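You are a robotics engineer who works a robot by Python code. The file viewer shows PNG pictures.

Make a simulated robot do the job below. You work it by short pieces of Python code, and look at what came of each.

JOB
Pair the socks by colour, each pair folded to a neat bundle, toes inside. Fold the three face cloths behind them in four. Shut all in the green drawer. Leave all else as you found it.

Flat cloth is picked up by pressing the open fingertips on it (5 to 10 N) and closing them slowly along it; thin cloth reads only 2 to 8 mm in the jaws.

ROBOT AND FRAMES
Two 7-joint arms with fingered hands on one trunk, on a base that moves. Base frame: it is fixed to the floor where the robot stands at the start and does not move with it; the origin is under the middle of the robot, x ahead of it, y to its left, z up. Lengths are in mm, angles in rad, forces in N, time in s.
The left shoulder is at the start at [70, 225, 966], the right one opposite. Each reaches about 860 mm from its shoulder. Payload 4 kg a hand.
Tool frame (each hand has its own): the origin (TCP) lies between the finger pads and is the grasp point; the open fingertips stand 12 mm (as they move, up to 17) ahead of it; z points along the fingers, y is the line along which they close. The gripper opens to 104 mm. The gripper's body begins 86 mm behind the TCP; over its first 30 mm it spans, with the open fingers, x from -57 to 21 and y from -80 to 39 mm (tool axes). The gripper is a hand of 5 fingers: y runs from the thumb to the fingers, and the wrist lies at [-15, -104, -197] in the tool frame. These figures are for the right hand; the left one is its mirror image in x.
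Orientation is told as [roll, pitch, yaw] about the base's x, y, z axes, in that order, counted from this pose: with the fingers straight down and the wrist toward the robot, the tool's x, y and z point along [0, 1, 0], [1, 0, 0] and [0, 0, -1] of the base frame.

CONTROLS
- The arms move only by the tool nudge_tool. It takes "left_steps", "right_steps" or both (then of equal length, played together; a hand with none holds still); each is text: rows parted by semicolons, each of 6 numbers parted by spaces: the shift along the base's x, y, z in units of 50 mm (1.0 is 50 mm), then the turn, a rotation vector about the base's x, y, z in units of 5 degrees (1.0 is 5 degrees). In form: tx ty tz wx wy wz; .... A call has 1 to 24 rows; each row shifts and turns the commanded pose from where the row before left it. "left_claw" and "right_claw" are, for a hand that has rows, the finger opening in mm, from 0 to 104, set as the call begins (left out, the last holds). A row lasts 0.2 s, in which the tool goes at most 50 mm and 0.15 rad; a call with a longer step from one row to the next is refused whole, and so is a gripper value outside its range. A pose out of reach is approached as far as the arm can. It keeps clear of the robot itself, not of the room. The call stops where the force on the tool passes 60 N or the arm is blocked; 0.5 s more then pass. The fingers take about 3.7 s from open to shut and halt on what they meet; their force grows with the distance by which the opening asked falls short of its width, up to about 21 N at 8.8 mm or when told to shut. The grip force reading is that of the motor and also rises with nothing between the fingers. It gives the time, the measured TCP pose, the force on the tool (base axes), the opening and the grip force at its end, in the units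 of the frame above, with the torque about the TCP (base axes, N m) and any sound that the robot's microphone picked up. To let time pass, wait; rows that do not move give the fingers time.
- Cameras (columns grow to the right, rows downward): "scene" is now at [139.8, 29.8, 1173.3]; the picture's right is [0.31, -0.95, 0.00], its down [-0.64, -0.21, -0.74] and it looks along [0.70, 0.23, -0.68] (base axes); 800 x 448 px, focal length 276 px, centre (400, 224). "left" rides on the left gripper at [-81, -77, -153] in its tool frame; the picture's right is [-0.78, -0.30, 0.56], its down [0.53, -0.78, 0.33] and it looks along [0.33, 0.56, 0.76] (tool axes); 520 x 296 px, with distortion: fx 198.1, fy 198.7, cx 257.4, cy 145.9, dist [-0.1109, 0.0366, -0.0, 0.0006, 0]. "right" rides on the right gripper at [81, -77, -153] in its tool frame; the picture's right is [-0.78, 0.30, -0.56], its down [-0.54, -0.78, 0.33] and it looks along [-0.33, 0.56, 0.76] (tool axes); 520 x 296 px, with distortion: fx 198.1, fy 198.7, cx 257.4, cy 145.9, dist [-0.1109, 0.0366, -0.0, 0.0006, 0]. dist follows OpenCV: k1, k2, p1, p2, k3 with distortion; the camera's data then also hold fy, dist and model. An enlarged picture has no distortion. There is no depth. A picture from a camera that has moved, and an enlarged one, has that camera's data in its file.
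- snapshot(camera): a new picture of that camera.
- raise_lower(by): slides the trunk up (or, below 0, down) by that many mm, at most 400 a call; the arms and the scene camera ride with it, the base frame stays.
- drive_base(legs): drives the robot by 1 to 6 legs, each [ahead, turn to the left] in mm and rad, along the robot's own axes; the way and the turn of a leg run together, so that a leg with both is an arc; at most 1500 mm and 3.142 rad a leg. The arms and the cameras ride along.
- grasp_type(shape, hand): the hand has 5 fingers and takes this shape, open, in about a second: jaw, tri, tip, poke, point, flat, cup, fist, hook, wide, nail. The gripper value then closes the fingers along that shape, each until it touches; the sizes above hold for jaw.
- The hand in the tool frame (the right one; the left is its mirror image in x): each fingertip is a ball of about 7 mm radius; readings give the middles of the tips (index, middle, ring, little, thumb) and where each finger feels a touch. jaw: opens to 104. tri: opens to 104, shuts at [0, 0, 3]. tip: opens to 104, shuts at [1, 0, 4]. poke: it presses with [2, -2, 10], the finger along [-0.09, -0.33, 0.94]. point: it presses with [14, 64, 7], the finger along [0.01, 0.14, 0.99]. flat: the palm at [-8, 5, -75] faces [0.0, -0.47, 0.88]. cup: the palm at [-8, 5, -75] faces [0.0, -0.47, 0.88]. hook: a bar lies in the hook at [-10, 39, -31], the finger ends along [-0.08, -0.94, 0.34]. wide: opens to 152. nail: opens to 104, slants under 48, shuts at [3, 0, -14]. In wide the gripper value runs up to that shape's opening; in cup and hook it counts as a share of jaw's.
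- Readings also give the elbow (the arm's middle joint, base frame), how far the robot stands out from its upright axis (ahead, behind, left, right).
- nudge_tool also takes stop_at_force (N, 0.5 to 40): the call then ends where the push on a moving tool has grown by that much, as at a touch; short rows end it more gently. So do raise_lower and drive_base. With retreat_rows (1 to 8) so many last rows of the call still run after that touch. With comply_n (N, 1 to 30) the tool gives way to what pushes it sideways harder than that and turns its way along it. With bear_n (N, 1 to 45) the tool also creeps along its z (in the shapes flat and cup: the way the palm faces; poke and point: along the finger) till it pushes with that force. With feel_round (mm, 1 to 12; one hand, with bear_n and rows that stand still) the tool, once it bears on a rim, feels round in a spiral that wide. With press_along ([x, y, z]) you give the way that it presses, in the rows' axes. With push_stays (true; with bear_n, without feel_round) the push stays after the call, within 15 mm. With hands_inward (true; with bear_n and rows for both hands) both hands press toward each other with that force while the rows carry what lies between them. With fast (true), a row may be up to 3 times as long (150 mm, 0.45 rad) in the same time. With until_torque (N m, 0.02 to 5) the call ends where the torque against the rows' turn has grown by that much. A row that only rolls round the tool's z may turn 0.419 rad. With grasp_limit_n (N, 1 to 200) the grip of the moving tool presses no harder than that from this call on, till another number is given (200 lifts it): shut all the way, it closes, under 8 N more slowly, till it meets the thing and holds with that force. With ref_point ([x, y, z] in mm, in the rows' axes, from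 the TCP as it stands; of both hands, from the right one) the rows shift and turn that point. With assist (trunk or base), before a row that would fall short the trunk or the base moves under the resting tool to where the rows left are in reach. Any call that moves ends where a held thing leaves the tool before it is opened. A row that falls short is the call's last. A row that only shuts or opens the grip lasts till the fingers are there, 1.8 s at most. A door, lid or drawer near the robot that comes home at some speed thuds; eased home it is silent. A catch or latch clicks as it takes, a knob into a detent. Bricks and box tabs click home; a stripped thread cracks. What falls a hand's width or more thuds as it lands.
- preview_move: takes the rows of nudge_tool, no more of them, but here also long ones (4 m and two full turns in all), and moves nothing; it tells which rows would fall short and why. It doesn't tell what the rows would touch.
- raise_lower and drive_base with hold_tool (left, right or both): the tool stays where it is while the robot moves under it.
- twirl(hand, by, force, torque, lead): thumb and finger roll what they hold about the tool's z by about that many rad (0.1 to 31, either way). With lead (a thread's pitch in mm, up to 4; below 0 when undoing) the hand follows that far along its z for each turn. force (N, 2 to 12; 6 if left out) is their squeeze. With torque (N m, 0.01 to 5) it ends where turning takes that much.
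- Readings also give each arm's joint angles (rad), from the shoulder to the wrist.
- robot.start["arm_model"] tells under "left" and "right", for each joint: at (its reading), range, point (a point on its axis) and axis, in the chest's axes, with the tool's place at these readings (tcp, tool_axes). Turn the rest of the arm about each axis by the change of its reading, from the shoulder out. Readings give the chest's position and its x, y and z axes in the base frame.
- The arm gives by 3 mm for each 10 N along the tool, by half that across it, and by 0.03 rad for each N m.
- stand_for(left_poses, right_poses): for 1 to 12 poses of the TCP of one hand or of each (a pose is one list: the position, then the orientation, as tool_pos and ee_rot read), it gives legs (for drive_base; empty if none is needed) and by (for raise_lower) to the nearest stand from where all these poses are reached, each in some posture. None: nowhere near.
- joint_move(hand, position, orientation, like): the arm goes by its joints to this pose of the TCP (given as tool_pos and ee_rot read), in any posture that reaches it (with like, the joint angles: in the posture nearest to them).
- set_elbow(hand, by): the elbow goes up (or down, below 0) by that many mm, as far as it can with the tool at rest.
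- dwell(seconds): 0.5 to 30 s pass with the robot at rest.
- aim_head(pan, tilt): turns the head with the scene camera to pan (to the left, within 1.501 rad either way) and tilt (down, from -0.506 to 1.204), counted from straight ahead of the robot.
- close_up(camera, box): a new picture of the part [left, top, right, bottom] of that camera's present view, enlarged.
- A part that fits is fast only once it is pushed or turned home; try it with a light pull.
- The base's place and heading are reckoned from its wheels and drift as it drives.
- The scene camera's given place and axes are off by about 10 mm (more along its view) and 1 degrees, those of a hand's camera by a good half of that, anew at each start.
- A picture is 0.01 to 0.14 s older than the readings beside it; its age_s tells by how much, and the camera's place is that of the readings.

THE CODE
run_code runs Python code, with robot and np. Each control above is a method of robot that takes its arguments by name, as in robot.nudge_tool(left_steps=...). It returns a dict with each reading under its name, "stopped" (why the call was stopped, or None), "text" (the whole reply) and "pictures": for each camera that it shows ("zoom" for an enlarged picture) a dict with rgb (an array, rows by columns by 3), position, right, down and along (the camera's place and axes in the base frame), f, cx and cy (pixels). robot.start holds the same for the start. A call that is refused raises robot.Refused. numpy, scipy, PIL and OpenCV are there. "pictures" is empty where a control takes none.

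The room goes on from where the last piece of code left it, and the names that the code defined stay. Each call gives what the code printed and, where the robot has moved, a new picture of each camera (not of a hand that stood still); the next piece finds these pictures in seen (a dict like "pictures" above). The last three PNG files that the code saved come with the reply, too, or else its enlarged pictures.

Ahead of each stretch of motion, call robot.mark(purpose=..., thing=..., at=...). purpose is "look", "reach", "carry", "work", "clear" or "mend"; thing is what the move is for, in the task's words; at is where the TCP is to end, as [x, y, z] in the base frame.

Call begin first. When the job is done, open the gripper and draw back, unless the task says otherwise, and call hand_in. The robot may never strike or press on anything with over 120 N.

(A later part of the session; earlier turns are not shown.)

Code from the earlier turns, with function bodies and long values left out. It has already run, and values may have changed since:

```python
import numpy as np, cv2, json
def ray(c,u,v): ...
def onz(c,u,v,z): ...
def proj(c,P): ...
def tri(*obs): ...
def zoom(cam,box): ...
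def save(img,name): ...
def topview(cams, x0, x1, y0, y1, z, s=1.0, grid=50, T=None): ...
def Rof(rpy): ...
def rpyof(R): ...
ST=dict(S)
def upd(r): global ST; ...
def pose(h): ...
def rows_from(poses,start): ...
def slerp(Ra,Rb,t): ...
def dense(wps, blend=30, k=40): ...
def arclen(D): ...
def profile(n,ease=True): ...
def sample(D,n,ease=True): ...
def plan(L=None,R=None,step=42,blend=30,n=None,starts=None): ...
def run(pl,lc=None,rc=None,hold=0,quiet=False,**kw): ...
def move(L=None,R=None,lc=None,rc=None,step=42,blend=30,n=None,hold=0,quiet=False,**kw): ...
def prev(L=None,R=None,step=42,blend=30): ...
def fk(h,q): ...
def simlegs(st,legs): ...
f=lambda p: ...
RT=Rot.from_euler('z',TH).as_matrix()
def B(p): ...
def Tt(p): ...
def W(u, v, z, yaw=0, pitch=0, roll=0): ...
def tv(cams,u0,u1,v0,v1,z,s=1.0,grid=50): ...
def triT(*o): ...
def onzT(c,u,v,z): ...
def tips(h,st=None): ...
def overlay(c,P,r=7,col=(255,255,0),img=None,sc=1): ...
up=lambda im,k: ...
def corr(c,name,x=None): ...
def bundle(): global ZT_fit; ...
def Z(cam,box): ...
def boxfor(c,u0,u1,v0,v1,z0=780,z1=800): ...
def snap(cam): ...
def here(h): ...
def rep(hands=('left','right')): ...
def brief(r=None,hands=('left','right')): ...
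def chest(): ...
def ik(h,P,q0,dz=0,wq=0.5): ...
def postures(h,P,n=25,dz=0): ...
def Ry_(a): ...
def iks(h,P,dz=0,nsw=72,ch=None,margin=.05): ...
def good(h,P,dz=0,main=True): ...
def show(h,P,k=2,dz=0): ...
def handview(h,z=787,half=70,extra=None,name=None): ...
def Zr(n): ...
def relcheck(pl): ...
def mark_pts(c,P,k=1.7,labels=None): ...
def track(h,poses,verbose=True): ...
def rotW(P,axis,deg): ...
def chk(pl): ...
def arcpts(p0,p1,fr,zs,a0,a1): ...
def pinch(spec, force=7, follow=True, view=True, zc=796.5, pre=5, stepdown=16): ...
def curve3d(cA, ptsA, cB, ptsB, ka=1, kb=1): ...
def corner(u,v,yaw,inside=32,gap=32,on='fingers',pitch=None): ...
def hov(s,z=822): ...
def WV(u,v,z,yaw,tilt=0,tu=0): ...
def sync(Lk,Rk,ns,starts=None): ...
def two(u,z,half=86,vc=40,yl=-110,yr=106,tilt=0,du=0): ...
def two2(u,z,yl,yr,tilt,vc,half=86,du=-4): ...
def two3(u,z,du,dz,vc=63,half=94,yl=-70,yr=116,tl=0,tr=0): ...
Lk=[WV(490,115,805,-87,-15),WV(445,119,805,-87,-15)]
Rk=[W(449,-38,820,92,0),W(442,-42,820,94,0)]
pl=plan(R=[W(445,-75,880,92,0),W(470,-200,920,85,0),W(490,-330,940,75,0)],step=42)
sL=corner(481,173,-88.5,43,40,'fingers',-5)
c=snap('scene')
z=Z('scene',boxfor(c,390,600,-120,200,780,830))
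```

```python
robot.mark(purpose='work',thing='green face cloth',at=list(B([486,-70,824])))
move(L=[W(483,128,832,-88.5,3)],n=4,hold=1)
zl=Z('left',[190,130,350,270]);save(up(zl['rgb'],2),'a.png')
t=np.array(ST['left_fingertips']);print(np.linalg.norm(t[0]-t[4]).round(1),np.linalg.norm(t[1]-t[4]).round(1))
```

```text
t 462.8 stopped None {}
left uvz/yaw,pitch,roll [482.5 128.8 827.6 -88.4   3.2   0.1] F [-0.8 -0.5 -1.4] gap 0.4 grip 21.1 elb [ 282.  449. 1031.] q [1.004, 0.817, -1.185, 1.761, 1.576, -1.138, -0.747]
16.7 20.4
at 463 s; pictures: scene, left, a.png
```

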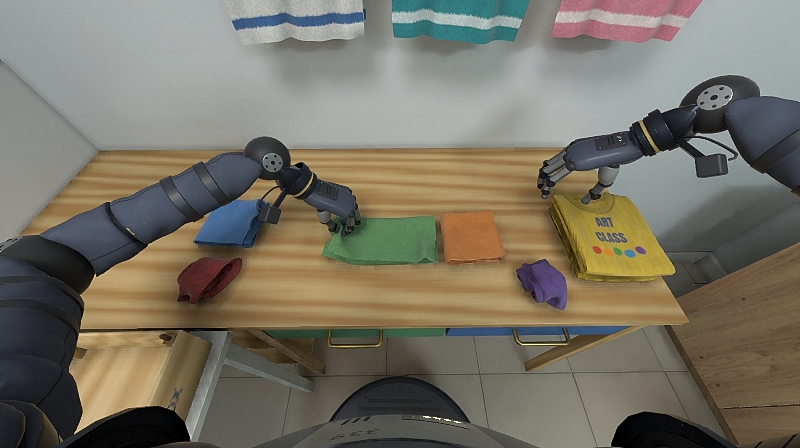

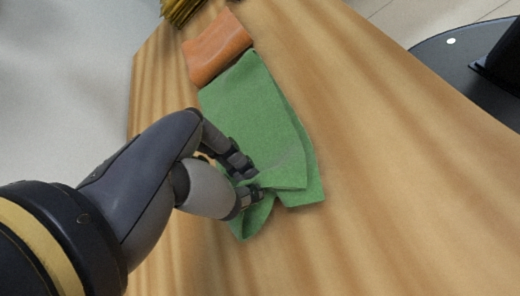

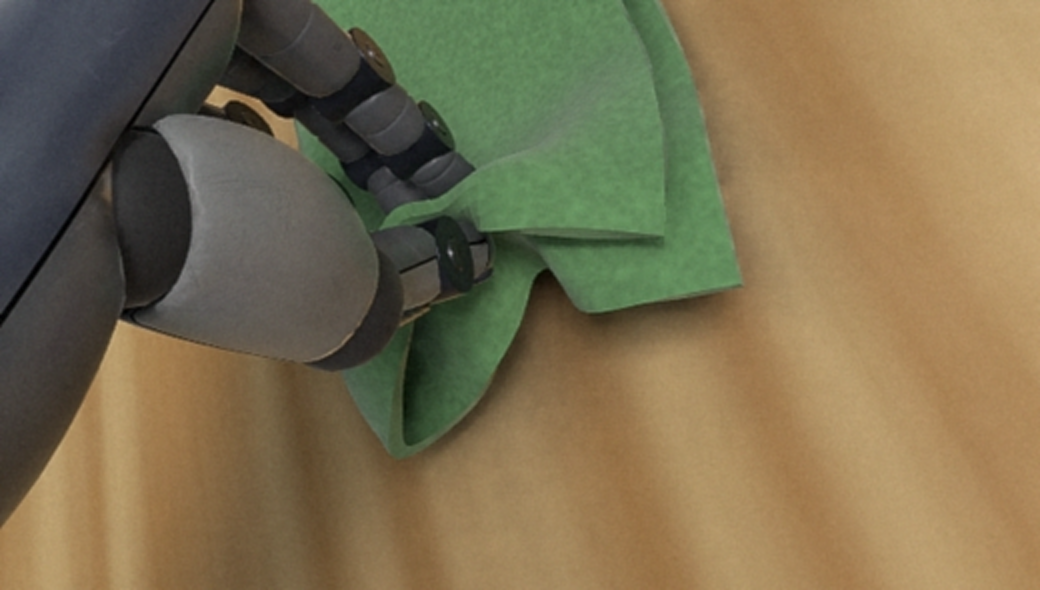

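```python
robot.mark(purpose='mend',thing='green face cloth',at=list(B([483,158,799])))
move(L=[W(483,136,799,-88.5,-4)],n=4,quiet=True)
d=RT@np.array([np.cos(np.radians(-88.5)),np.sin(np.radians(-88.5)),0])
x=np.minimum(np.arange(11)*2.8,23.)
r=upd(robot.nudge_tool(left_steps='; '.join('%.4f %.4f 0 0 0 0'%tuple(-d[:2]*dx/50) for dx in np.diff(x)),left_claw=50));brief(r,['left'])
zl=Z('left',[190,110,360,280]);save(up(zl['rgb'],2),'a.png')
c=snap('scene');z=Z('scene',boxfor(c,400,570,60,210,780,830));save(up(z['rgb'],1.3),'b.png')
```

```text
t 466.2 stopped None {}
left uvz/yaw,pitch,roll [482.2 159.9 798.7 -88.6  -3.7  -0.2] F [-1.7 -3.2  0.6] gap 49.8 grip 0.0 elb [ 251.  467. 1018.] q [0.873, 0.894, -1.115, 1.686, 1.728, -1.058, -0.998]
at 466 s; pictures: scene, left, a.png, b.png
```

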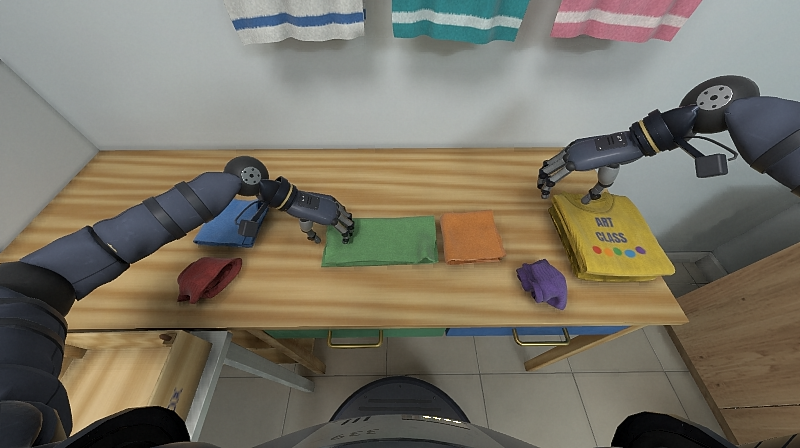

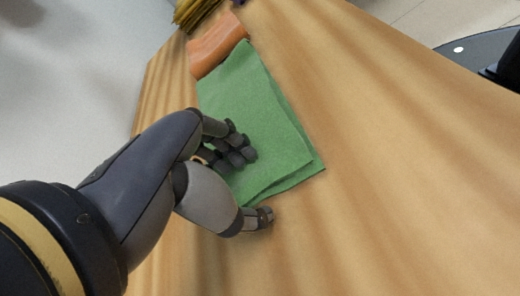

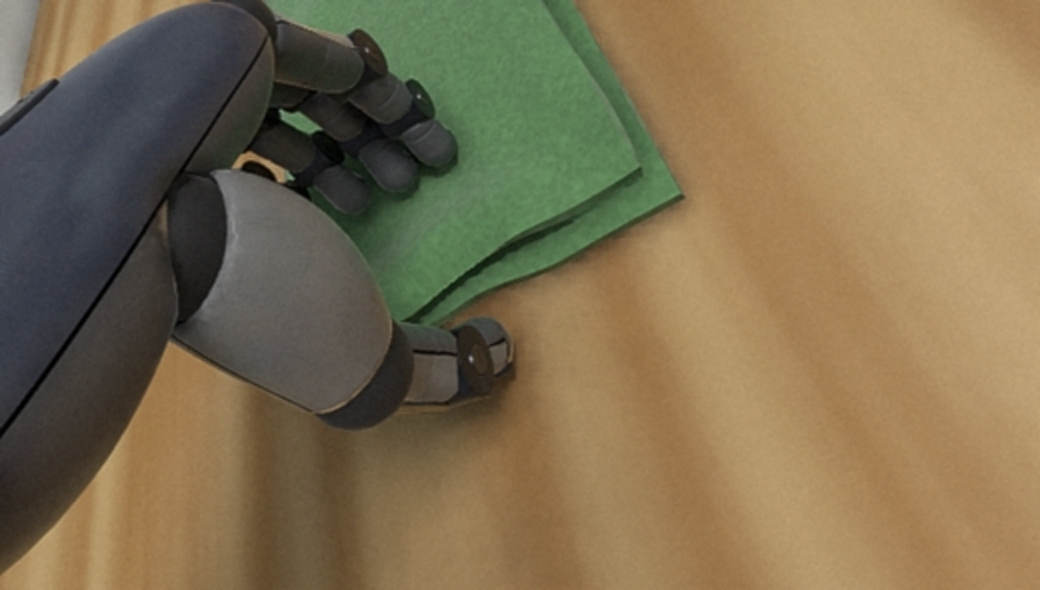

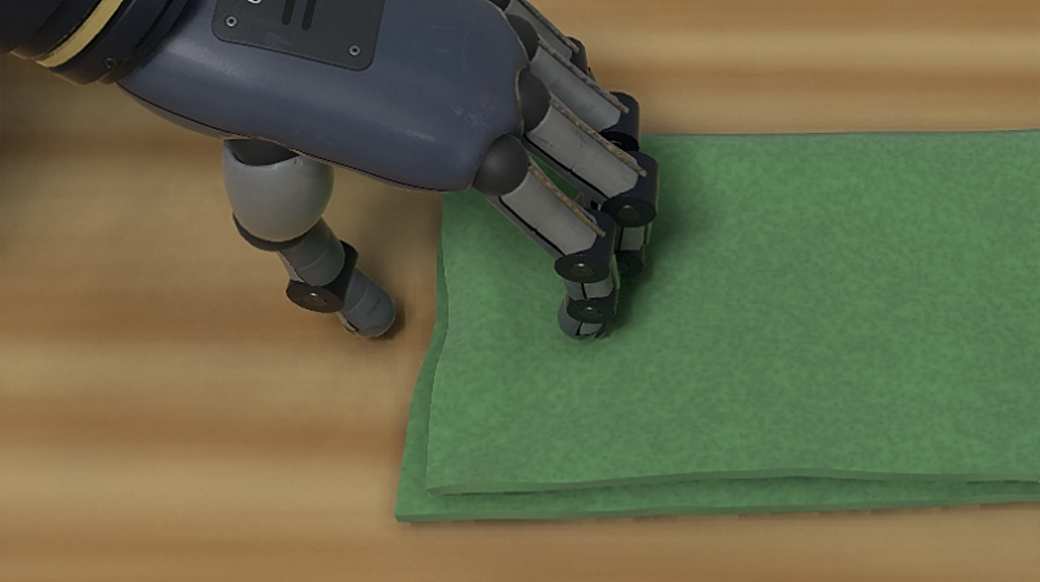

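```python
sL=dict(u=482.5,v=148,yaw=-88.5,pitch=-3.8,gap=50,on='fingers')
robot.mark(purpose='mend',thing='green face cloth',at=list(B([483,125,796])))
move(L=[W(482.5,156,807,-88.5,-3.8),W(482.5,148,805,-88.5,-3.8)],n=3,blend=4,quiet=True)
pinch({'left':sL},force=10,zc=797)
```

```text
t 469.0 stopped None {'left_touch': [None, None, None, None, [-3.6, -36.8, 12.0]]}
left uvz/yaw,pitch,roll [482.7 147.1 794.2 -88.6  -4.1   0.2] F [-1.8  0.2  9.7] gap 50.0 grip 0.1 elb [ 254.  461. 1012.] q [0.864, 0.866, -1.119, 1.682, 1.703, -1.04, -0.986]
t 471.5 stopped None {}
left uvz/yaw,pitch,roll [483.7 122.4 796.3 -88.6  -4.4   0.4] F [-2.1 -2.8 12.7] gap 0.0 grip 20.3 elb [ 265.  450. 1006.] q [0.876, 0.817, -1.129, 1.688, 1.662, -1.03, -0.927]
left [[-6.2, 5.3, 5.5], [11.0, 5.8, 4.0], [27.6, -0.5, 1.3], [43.3, 1.3, -11.4], [0.6, -15.8, 4.7]] idx-thumb 22.2 mid-thumb 24.0
at 472 s; pictures: scene, left, a.png
```

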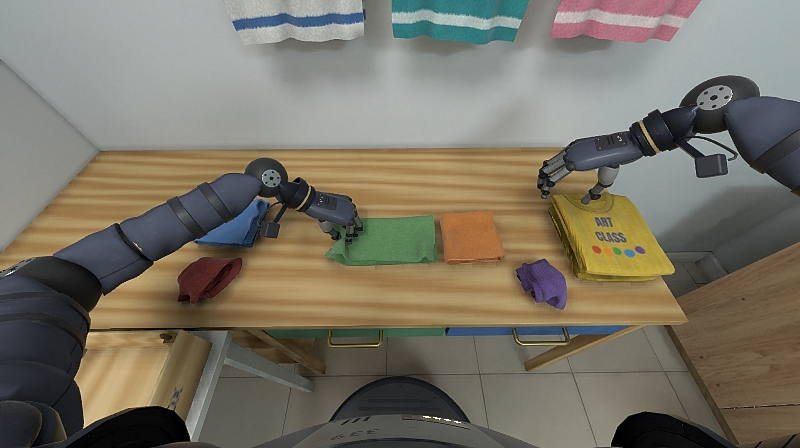

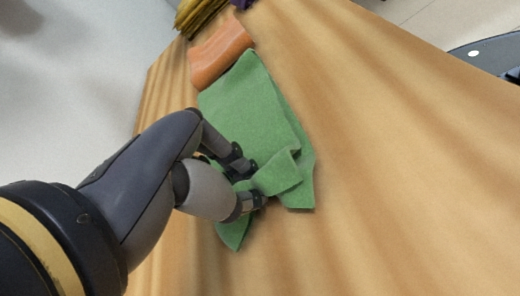

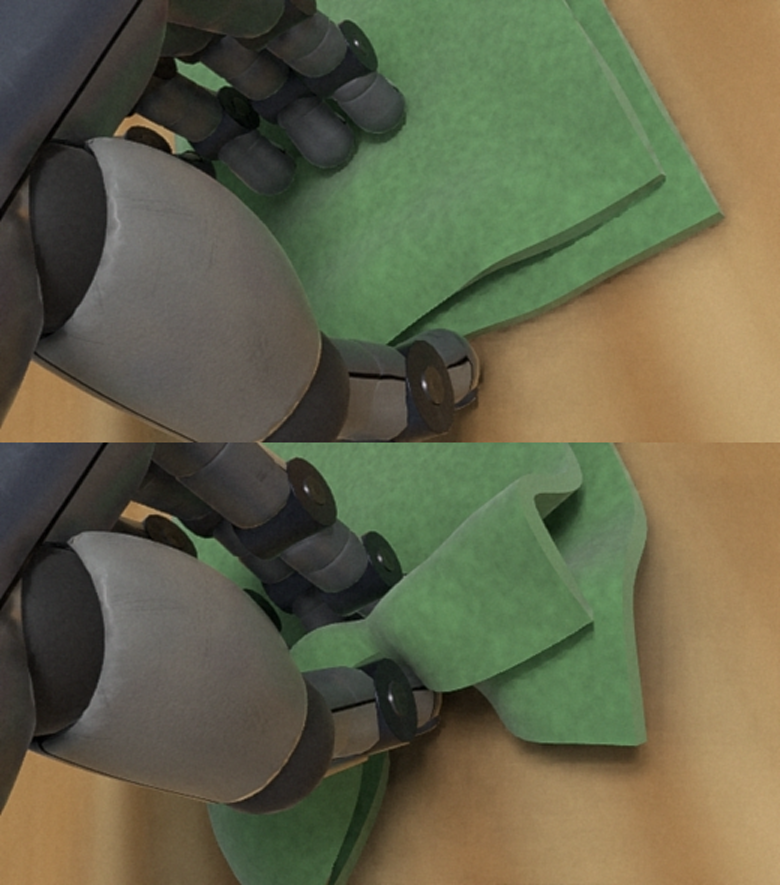

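```python
robot.mark(purpose='work',thing='green face cloth',at=list(B([486,-62,824])))
move(L=[W(483.5,116,828,-88.5,2),W(484,85,858,-88.5,15)],step=22)
zl=Z('left',[180,90,380,280]);save(up(zl['rgb'],2),'a.png')
t=np.array(ST['left_fingertips']);print(np.linalg.norm(t[0]-t[4]).round(1),np.linalg.norm(t[1]-t[4]).round(1))
c=snap('scene');z=Z('scene',boxfor(c,390,600,-120,200,780,830));save(up(z['rgb'],1.3),'b.png')
```

```text
t 473.5 stopped None {}
left uvz/yaw,pitch,roll [483.5  86.7 852.4 -88.3  15.7  -0.1] F [-0.2  0.5  0.7] gap 0.0 grip 20.6 elb [ 332.  397. 1043.] q [1.143, 0.62, -1.258, 1.749, 1.412, -1.351, -0.48]
20.3 23.2
at 475 s; pictures: scene, left, a.png, b.png
```

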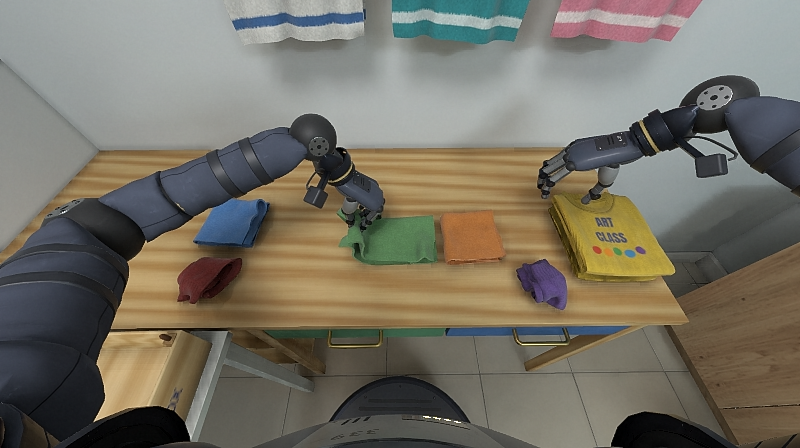

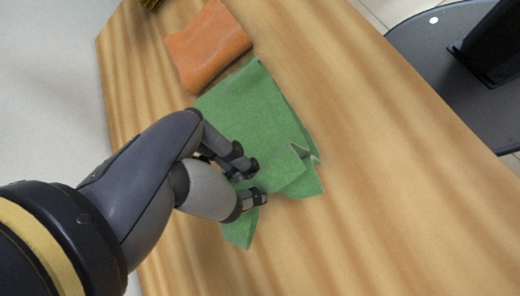

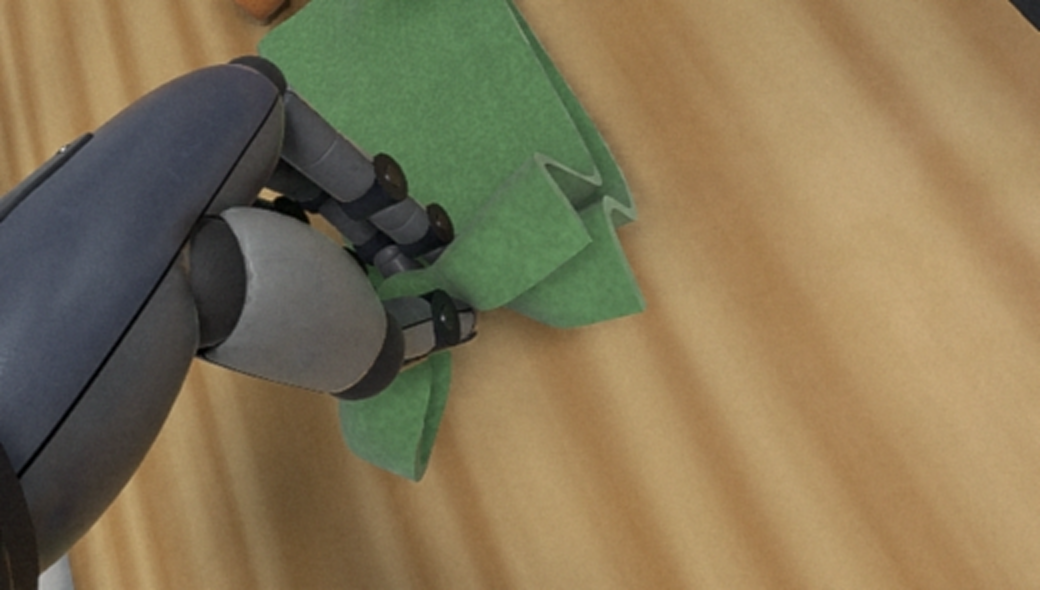

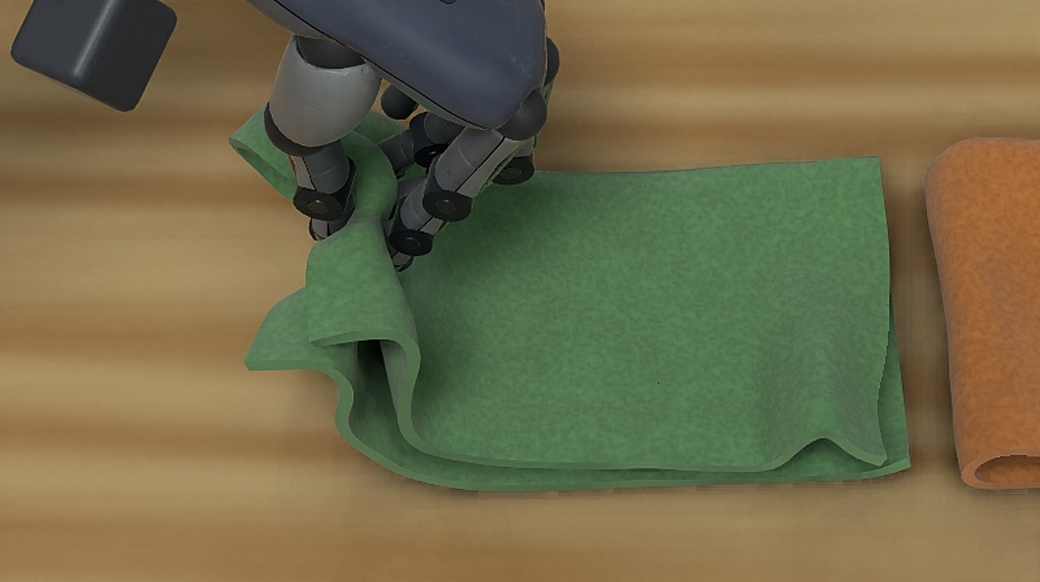

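```python
pl=plan(L=[W(485,45,870,-88.5,31),W(486,-8,860,-88.5,47),W(487,-42,822,-88.5,56)],step=22,blend=25)
if chk(pl):
    run(pl,hold=1)
    c=snap('scene');z=Z('scene',boxfor(c,390,590,-130,100,780,830));save(up(z['rgb'],1.4),'a.png')
    zl=Z('left',[200,90,440,270]);save(up(zl['rgb'],2),'b.png')
```

```text
left 12 max step 19.1 0.065
reach ok
t 480.5 stopped None {}
left uvz/yaw,pitch,roll [486.8 -41.9 821.9 -88.5  55.6  -0.1] F [-1.9 -0.8  1.4] gap 0.0 grip 20.9 elb [ 379.  135. 1067.] q [1.302, -0.199, -1.616, 0.981, 1.243, -1.74, -0.33]
at 482 s; pictures: scene, left, a.png, b.png
```

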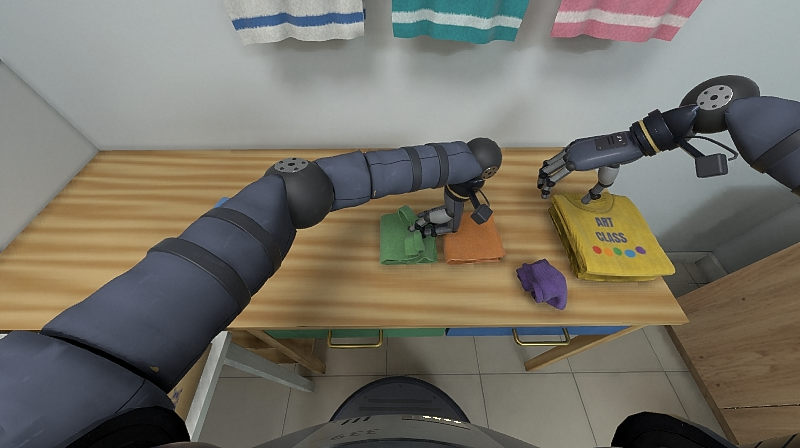

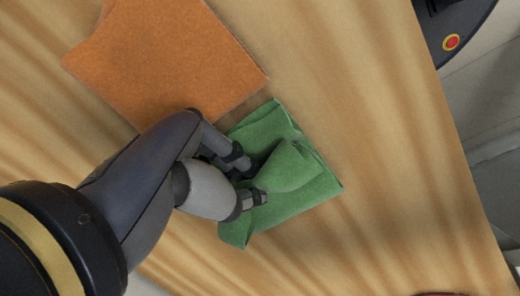

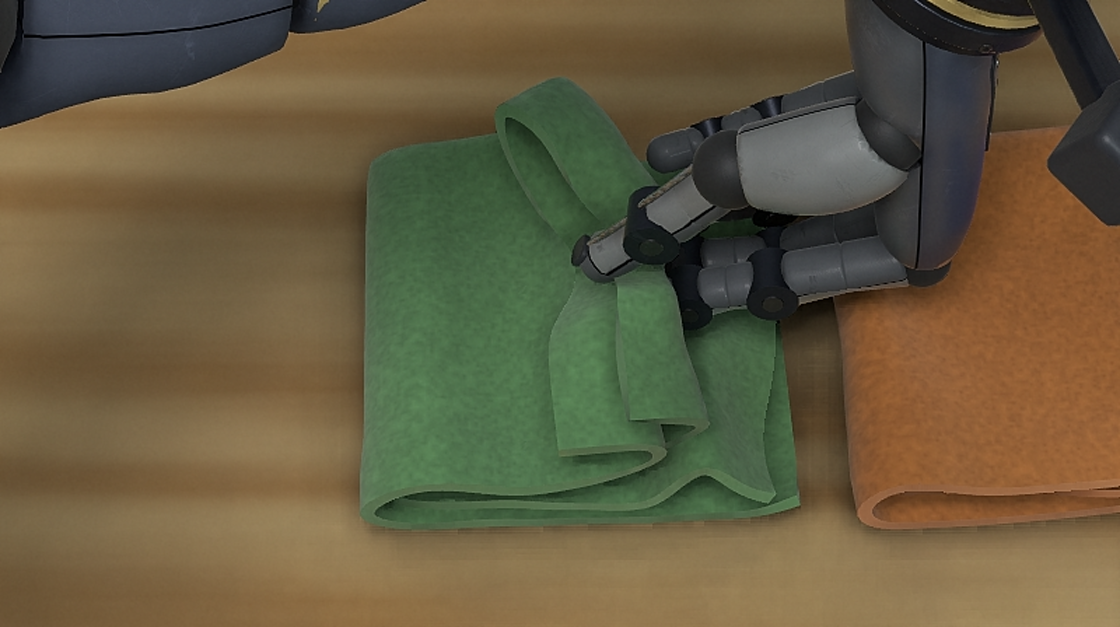

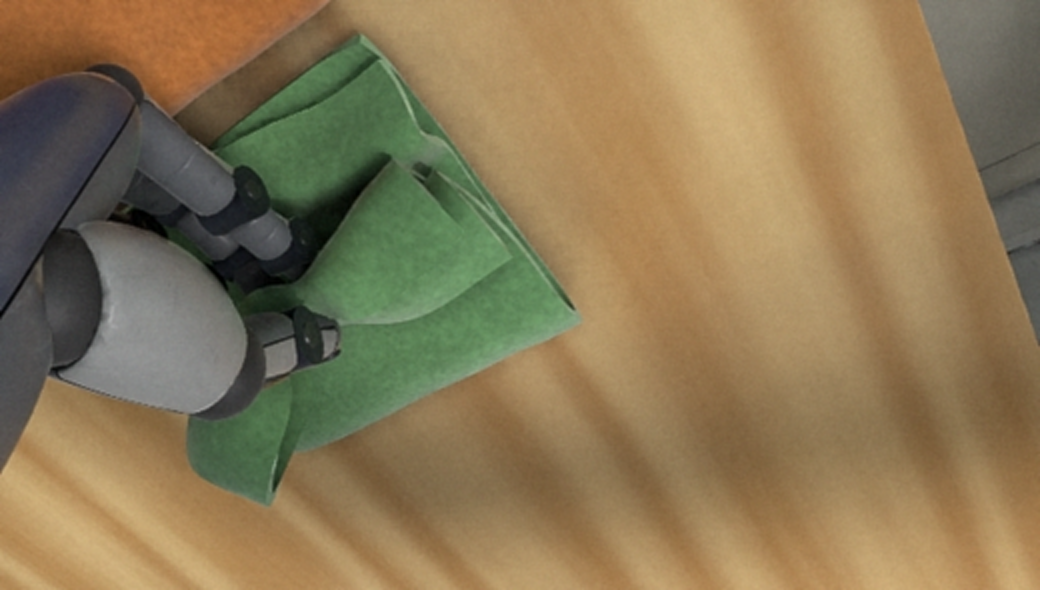

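```python
for n,p,zz in [('apex near',(361,510),792),('apex mid',(364,330),794),('apex far',(369,175),797),('NR',(799,505),787),('MR',(780,325),785)]: print(n,onzT(z,p[0]/1.4,p[1]/1.4,zz))
pl=plan(L=[W(487,-78,832,-88.5,52),W(487,-108,870,-88.5,38),W(470,0,935,-80,12),W(430,160,930,-70,0)],step=38,blend=30);chk(pl)
```

```text
apex near [421.8  43.1 792. ]
apex mid [484.3  44.3 794. ]
apex far [543.3  44.6 797. ]
NR [425.4 -88.7 787. ]
MR [491.3 -88.5 785. ]
left 13 max step 36.5 0.111
reach ok
at 483 s; pictures: scene
```

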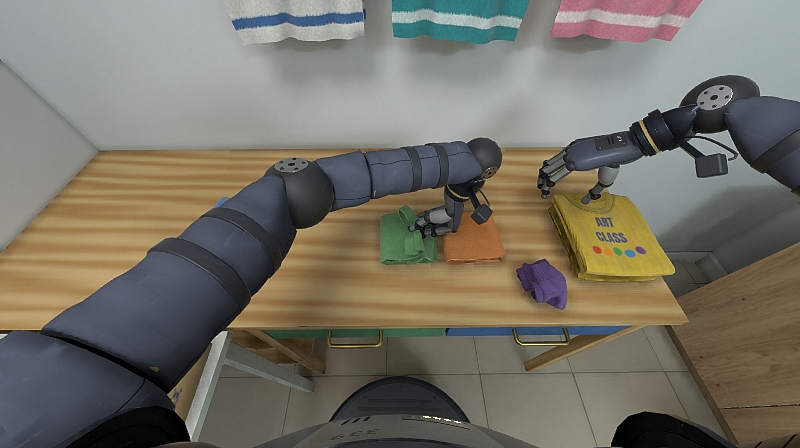

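```python
robot.mark(purpose='clear',thing='green face cloth',at=list(B([430,160,930])))
r=upd(robot.nudge_tool(left_steps=Zr(3),left_claw=18))
run(pl,lc=26)
c=snap('scene');z=Z('scene',boxfor(c,390,590,-260,100,780,830));save(up(z['rgb'],1.4),'a.png')
zr=Z('right',[165,30,285,165]);save(up(zr['rgb'],2),'b.png')
```

```text
t 487.9 stopped None {}
left uvz/yaw,pitch,roll [429.8 160.9 929.6 -70.4   0.3   0.2] F [-0.6 -0.3  0.7] gap 27.4 grip 0.0 elb [ 224.  507. 1076.] q [1.021, 1.094, -1.016, 2.154, 1.553, -1.127, -0.264]
at 488 s; pictures: scene, left, a.png, b.png
```

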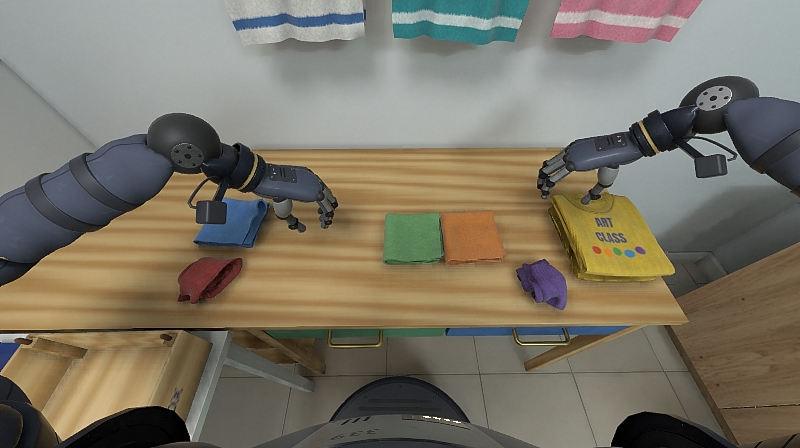

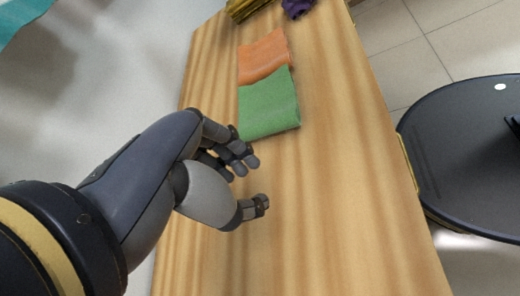

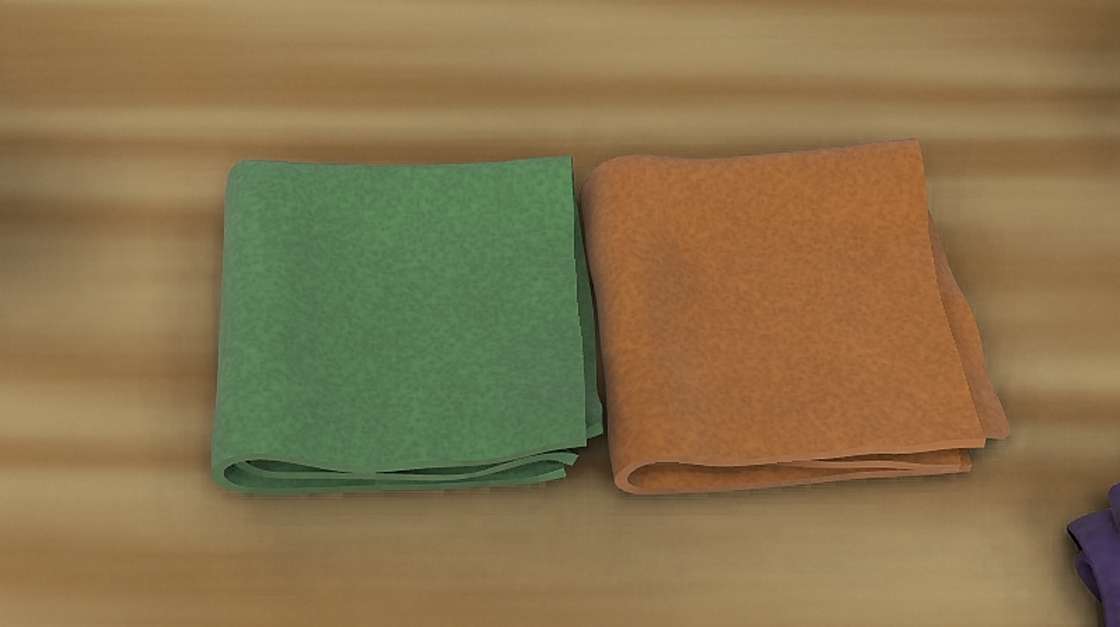

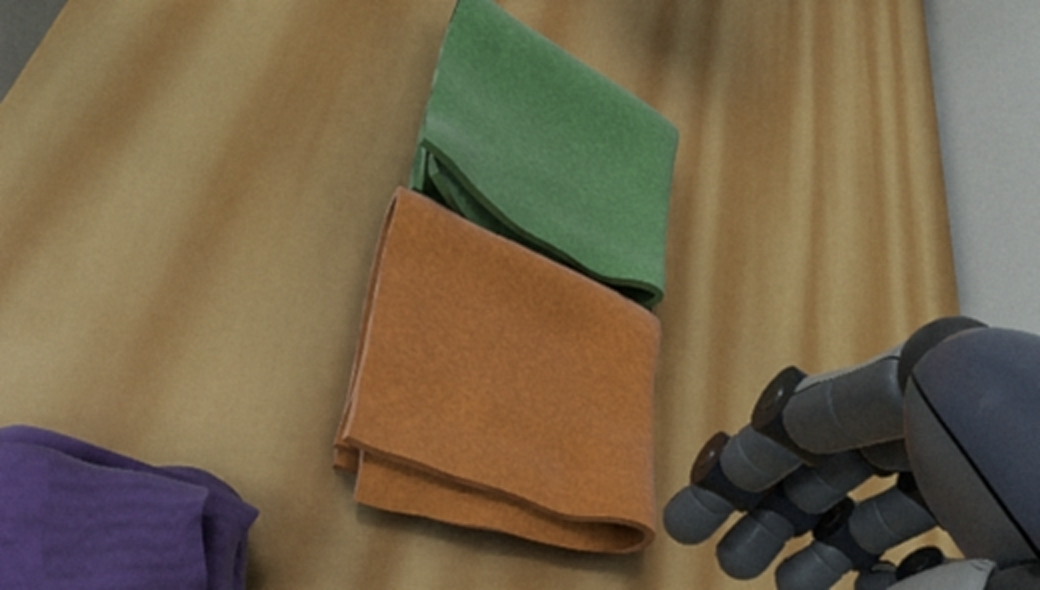

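```python
c=snap('scene');zh=Z('scene',[255,305,455,385]);save(up(zh['rgb'],1.5),'a.png')
zl=Z('left',[370,110,470,215]);save(up(zl['rgb'],2),'b.png')
zb=Z('scene',[0,310,270,448]);save(up(zb['rgb'],1.4),'c.png')
```

```text
at 488 s; pictures: a.png, b.png, c.png
```

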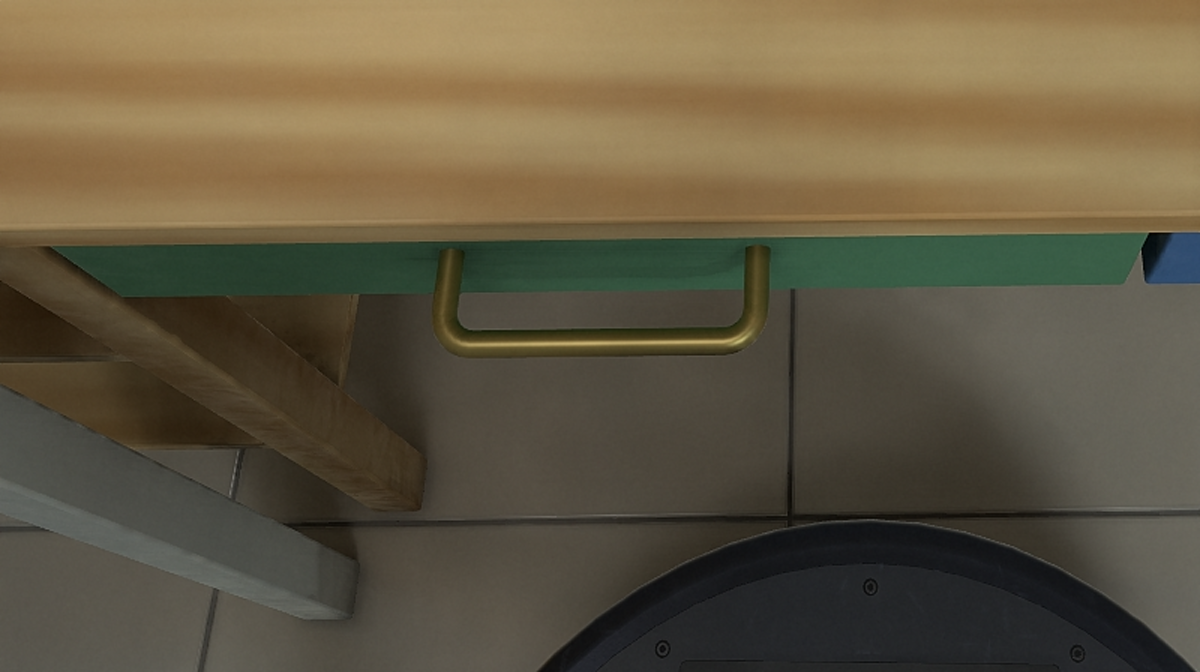

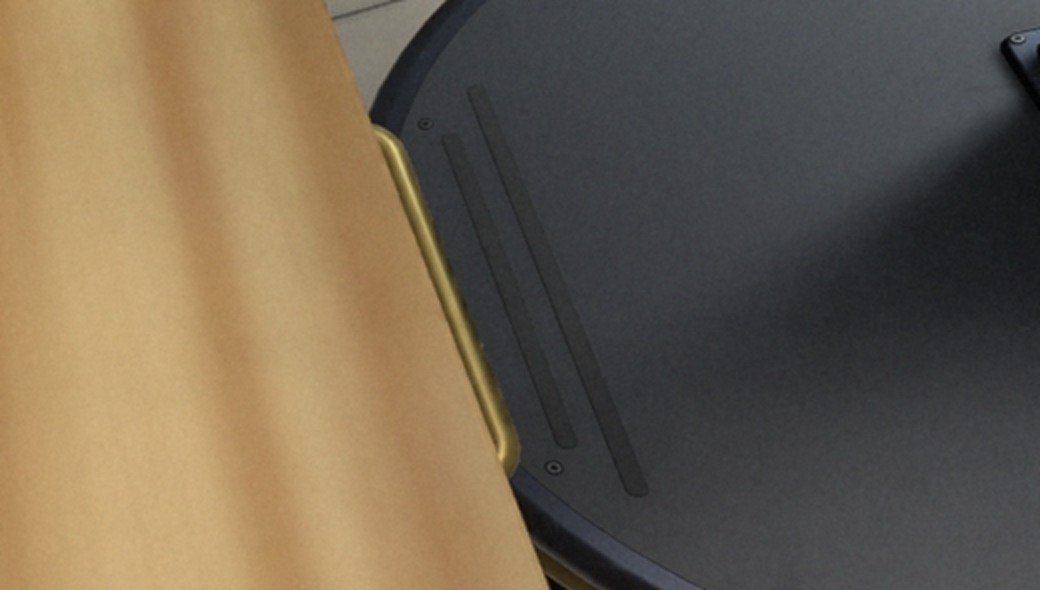

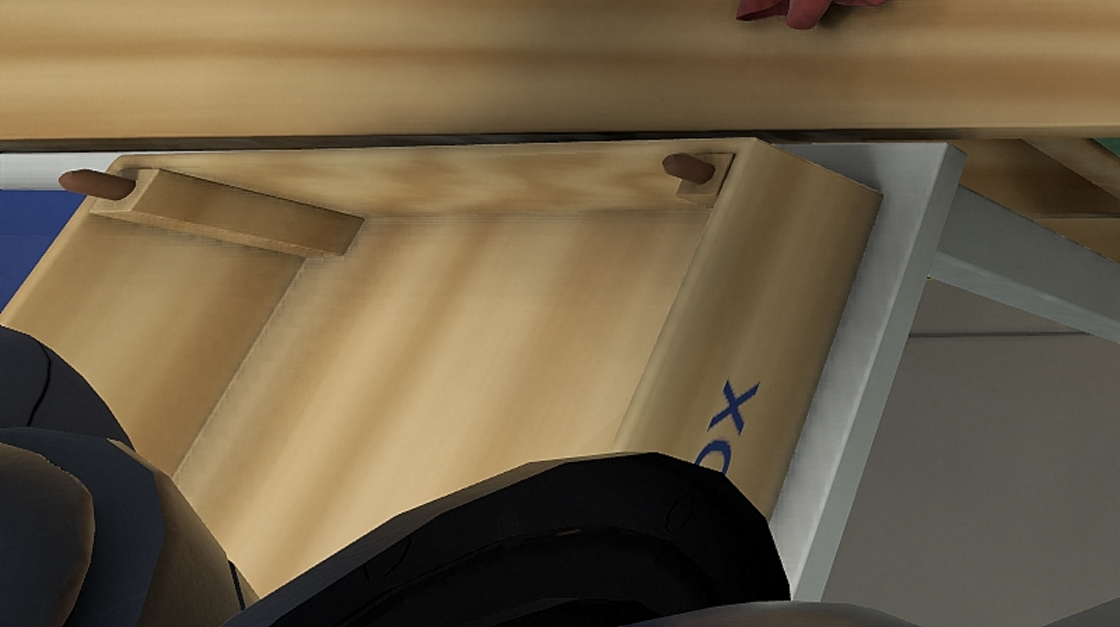

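```python
P=curve3d(zh,[(475,344),(600,343),(725,341)],zl,[(388,138),(396,152),(450,300),(506,445),(508,462)],1.5,2)
hz=P[:,2].mean()
for n,p in dict(postL=(451,250),postR=(758,247),barL=(446,330),barR=(756,328)).items(): print(n,onzT(zh,p[0]/1.5,p[1]/1.5,hz))
def onuT(c,x,y,u):
    o,d=ray(c,x,y);o2=Tt(o);d2=Tt(o+d)-o2;return (o2+d2*(u-o2[0])/d2[0]).round(1)
uf=onzT(zh,600/1.5,249/1.5,hz)[0];print('front u',uf)
for n,p in dict(BL=(123,296),BR=(1124,285),TL=(50,246),TR=(1147,234)).items(): print(n,onuT(zh,p[0]/1.5,p[1]/1.5,uf))
print('table edge',onzT(zh,600/1.5,218/1.5,781.5))
print('box top corner',onzT(zb,757/1.4,139/1.4,870),onzT(zb,615/1.4,450/1.4,870),'peg',onzT(zb,672/1.4,165/1.4,900))
print('side table',onzT(zb,948/1.4,143/1.4,740),onzT(zb,790/1.4,600/1.4,740),'box foot',onzT(zb,881/1.4,193/1.4,740))
print(Tt(chest()[0]),ST.get('base'),[k for k in ST if k not in('text','pictures')])
```

```text
[272.3 149.8 667.3] [0.1, 0.1] at 2.95
[272.6 102.1 666. ] [0.1, 0.1] at 1.95
[272.7  53.9 667.9] [0.0, 0.0] at 1.05
postL [307.2 164.1 667.1]
postR [307.6  42.4 667.1]
barL [277.4 161.8 667.1]
barR [277.4  42.2 667.1]
front u 307.2
BL [307.2 319.  597.9]
BR [ 307.2 -110.9  605.7]
TL [307.2 319.  676.5]
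TR [ 307.2 -109.9  683.7]
table edge [287.1  88.4 781.5]
box top corner [255.8 361.8 870. ] [151.2 363.7 870. ] peg [238.6 366.5 900. ]
side table [288.1 361.8 740. ] [104.6 362.  740. ] box foot [264.2 386.6 740. ]
[  -0.01425131   -0.09897929 1153.6       ] None ['stopped', 't', 'left_tool_pos', 'left_ee_rot', 'left_force', 'left_ft_torque', 'left_finger_gap', 'left_grip_force', 'left_shape', 'left_fingertips', 'left_joint angles', 'left_elbow', 'right_tool_pos', 'right_ee_rot', 'right_force', 'right_ft_torque', 'right_finger_gap', 'right_grip_force', 'right_shape', 'right_fingertips', 'right_joint angles', 'right_elbow', 'trunk travel left (down, up)', 'robot x, y, heading', 'stands out', 'chest position', 'chest axes', 'head pan, tilt', 'arm_model', "right joints allow a turn about the tool's z of", 'left_mean force', 'right_mean force', "left joints allow a turn about the tool's z of", 'right_touch', 'left_touch', 'right_still pressing with', 'stopped in row 5 (right hand)']
at 488 s; pictures: none, as the robot has not moved
```

```python
def pv(h,keys,n=24):
    pl=plan(**{('L' if h=='left' else 'R'):keys},n=n,blend=5)
    r=robot.preview_move(**{h+'_steps':rows_from(pl[h],pose(h))})
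    s=[l for l in r['text'].split('\n') if 'short' in l]
    import re
    if not s: return 'ok'
    m=re.search(r'row (\d+)',s[0]);i=int(m.group(1))-1
    return str(Tt(pl[h][i][0]).round())+' '+s[0][:230]
for back in (100,150):
    for h,v,yaw,pit in [('left',125,0,-30),('left',125,-20,-30),('left',125,-20,-20),('right',80,0,-30),('right',75,20,-25)]:
        keys=[W(330+back,v,800,yaw,pit),W(272+back,v,667,yaw,pit),W(272+back-280,v,667,yaw,pit)]
        print(back,h,yaw,pit,pv(h,keys))
print(ST['trunk travel left (down, up)'],ST['stands out'],ST['robot x, y, heading'])
```

```text
100 left 0 -30 ok
100 left -20 -30 ok
100 left -20 -20 ok
100 right 0 -30 [139.  80. 667.] right hand would fall short: row 22, 23, 24 (row 22: the arm would meet the robot's body; short by 33.0 mm and 0.0 rad; no clear posture reaches the last pose from here; it does with the base -100.0 mm ahead and 0.0 to the left; i
100 right 20 -25 [137.  75. 667.] right hand would fall short: row 22, 23, 24 (row 22: the arm would meet the robot's body; short by 7.0 mm and 0.0 rad; no clear posture reaches the last pose from here; it does with the base -100.0 mm ahead and 0.0 to the left; it
150 left 0 -30 ok
150 left -20 -30 ok
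150 left -20 -20 ok
150 right 0 -30 [158.  80. 667.] right hand would fall short: row 23, 24 (row 23: the arm would meet the robot's body; short by 14.0 mm and 0.0 rad; no clear posture reaches the last pose from here; it does with the base -100.0 mm ahead and 0.0 to the left; it do
150 right 20 -25 ok
[-648.0, 292.0] [560.0, 270.0, 590.0, 600.0] [336.2, 194.5, 0.124]
at 488 s; pictures: scene
```

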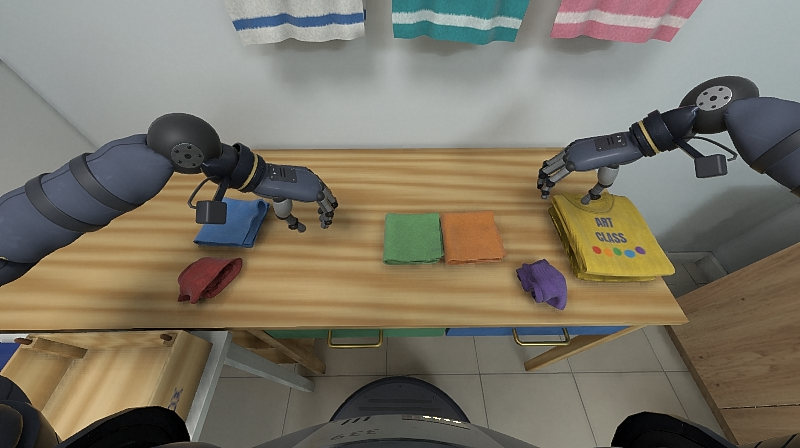

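```python
c=snap('scene');zb=Z('scene',boxfor(c,320,630,320,520,780,820));save(up(zb['rgb'],1.5),'a.png');save(tv([zb],320,640,310,520,792,s=2.6,grid=20),'b.png')
zp=Z('scene',boxfor(c,310,450,-380,-230,780,830));zp2=Z('right',[55,115,175,210]);save(np.vstack([up(zp['rgb'],1.3),up(zp2['rgb'],2)]),'c.png')
```

```text
at 488 s; pictures: a.png, b.png, c.png
```

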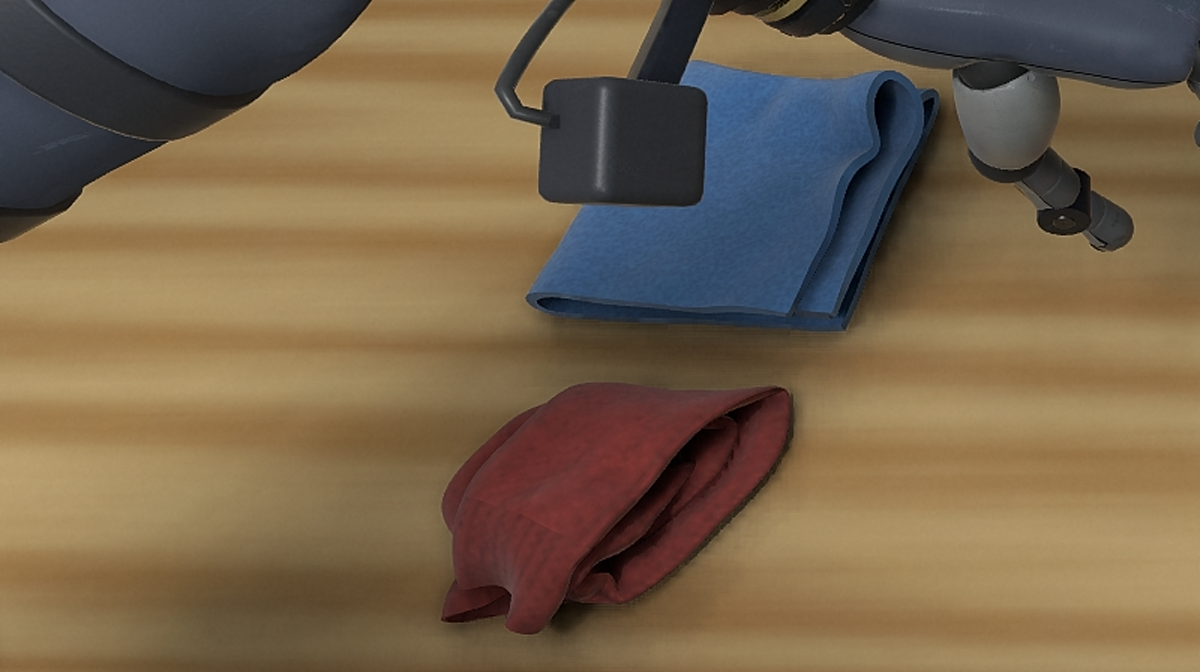

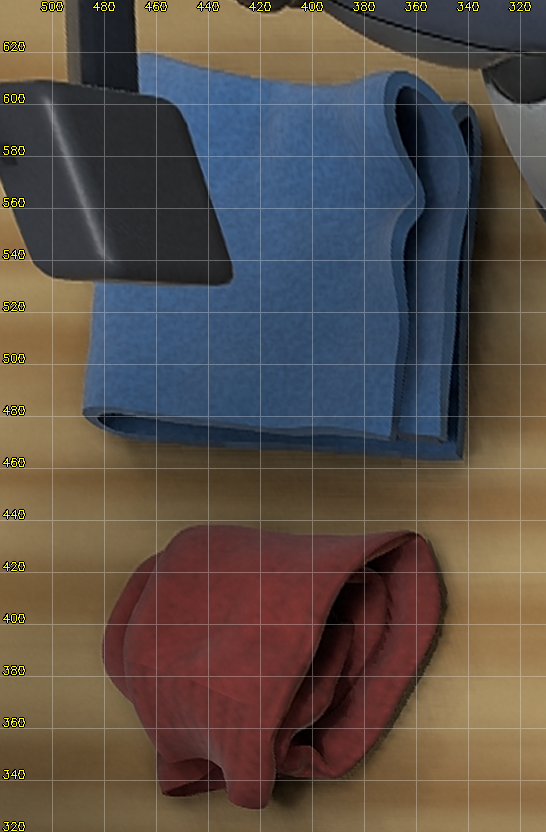

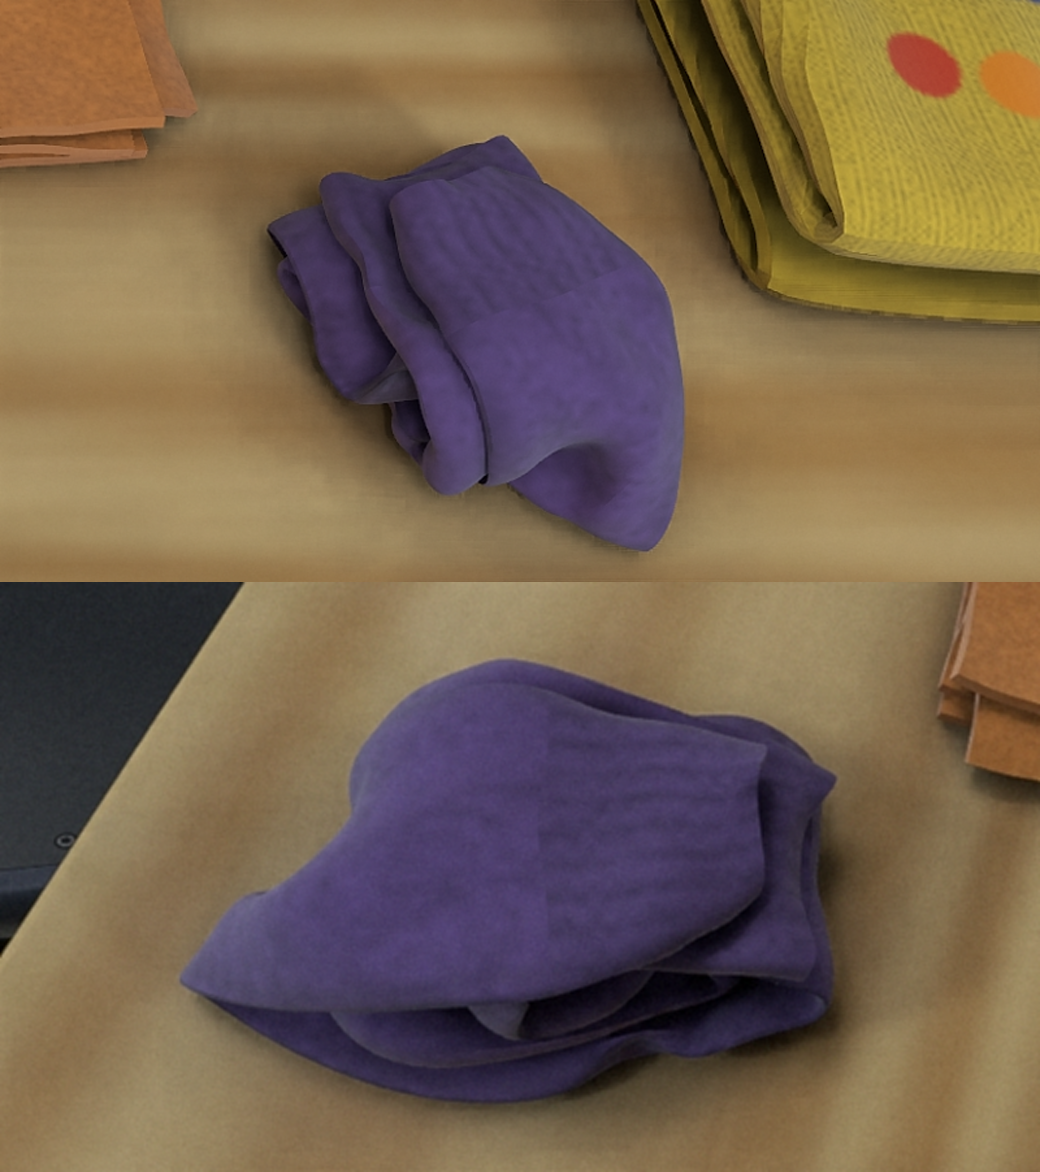

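```python
sL=corner(538,482,-75,54,50,'fingers',-10);print(sL)
robot.mark(purpose='reach',thing='folded blue face cloth',at=list(B([sL['u'],sL['v'],800])))
pl=plan(L=[W(525,420,885,-74,-6),hov(sL,838)],step=42,blend=40)
pl2=plan(L=[W(525,420,885,-74,-6),hov(sL,838),hov(sL,796)],step=42,blend=10)
if chk(pl2):
    run(pl,lc=50)
    a,zl=handview('left',z=790,half=80);save(a,'a.png')
```

```text
{'u': 543.5646094697042, 'v': 461.23259473478504, 'yaw': -75, 'pitch': -10, 'gap': 50, 'on': 'fingers'}
left 11 max step 39.5 0.043
reach ok
t 490.2 stopped None {}
left uvz/yaw,pitch,roll [543.8 460.2 838.  -74.8 -10.1  -0.4] F [ 0.1 -0.7  0.8] gap 49.0 grip 0.2 elb [ 232.  497. 1056.] q [0.948, 1.031, -0.897, 0.836, 2.089, -1.501, -1.656]
at 490 s; pictures: scene, left, a.png
```

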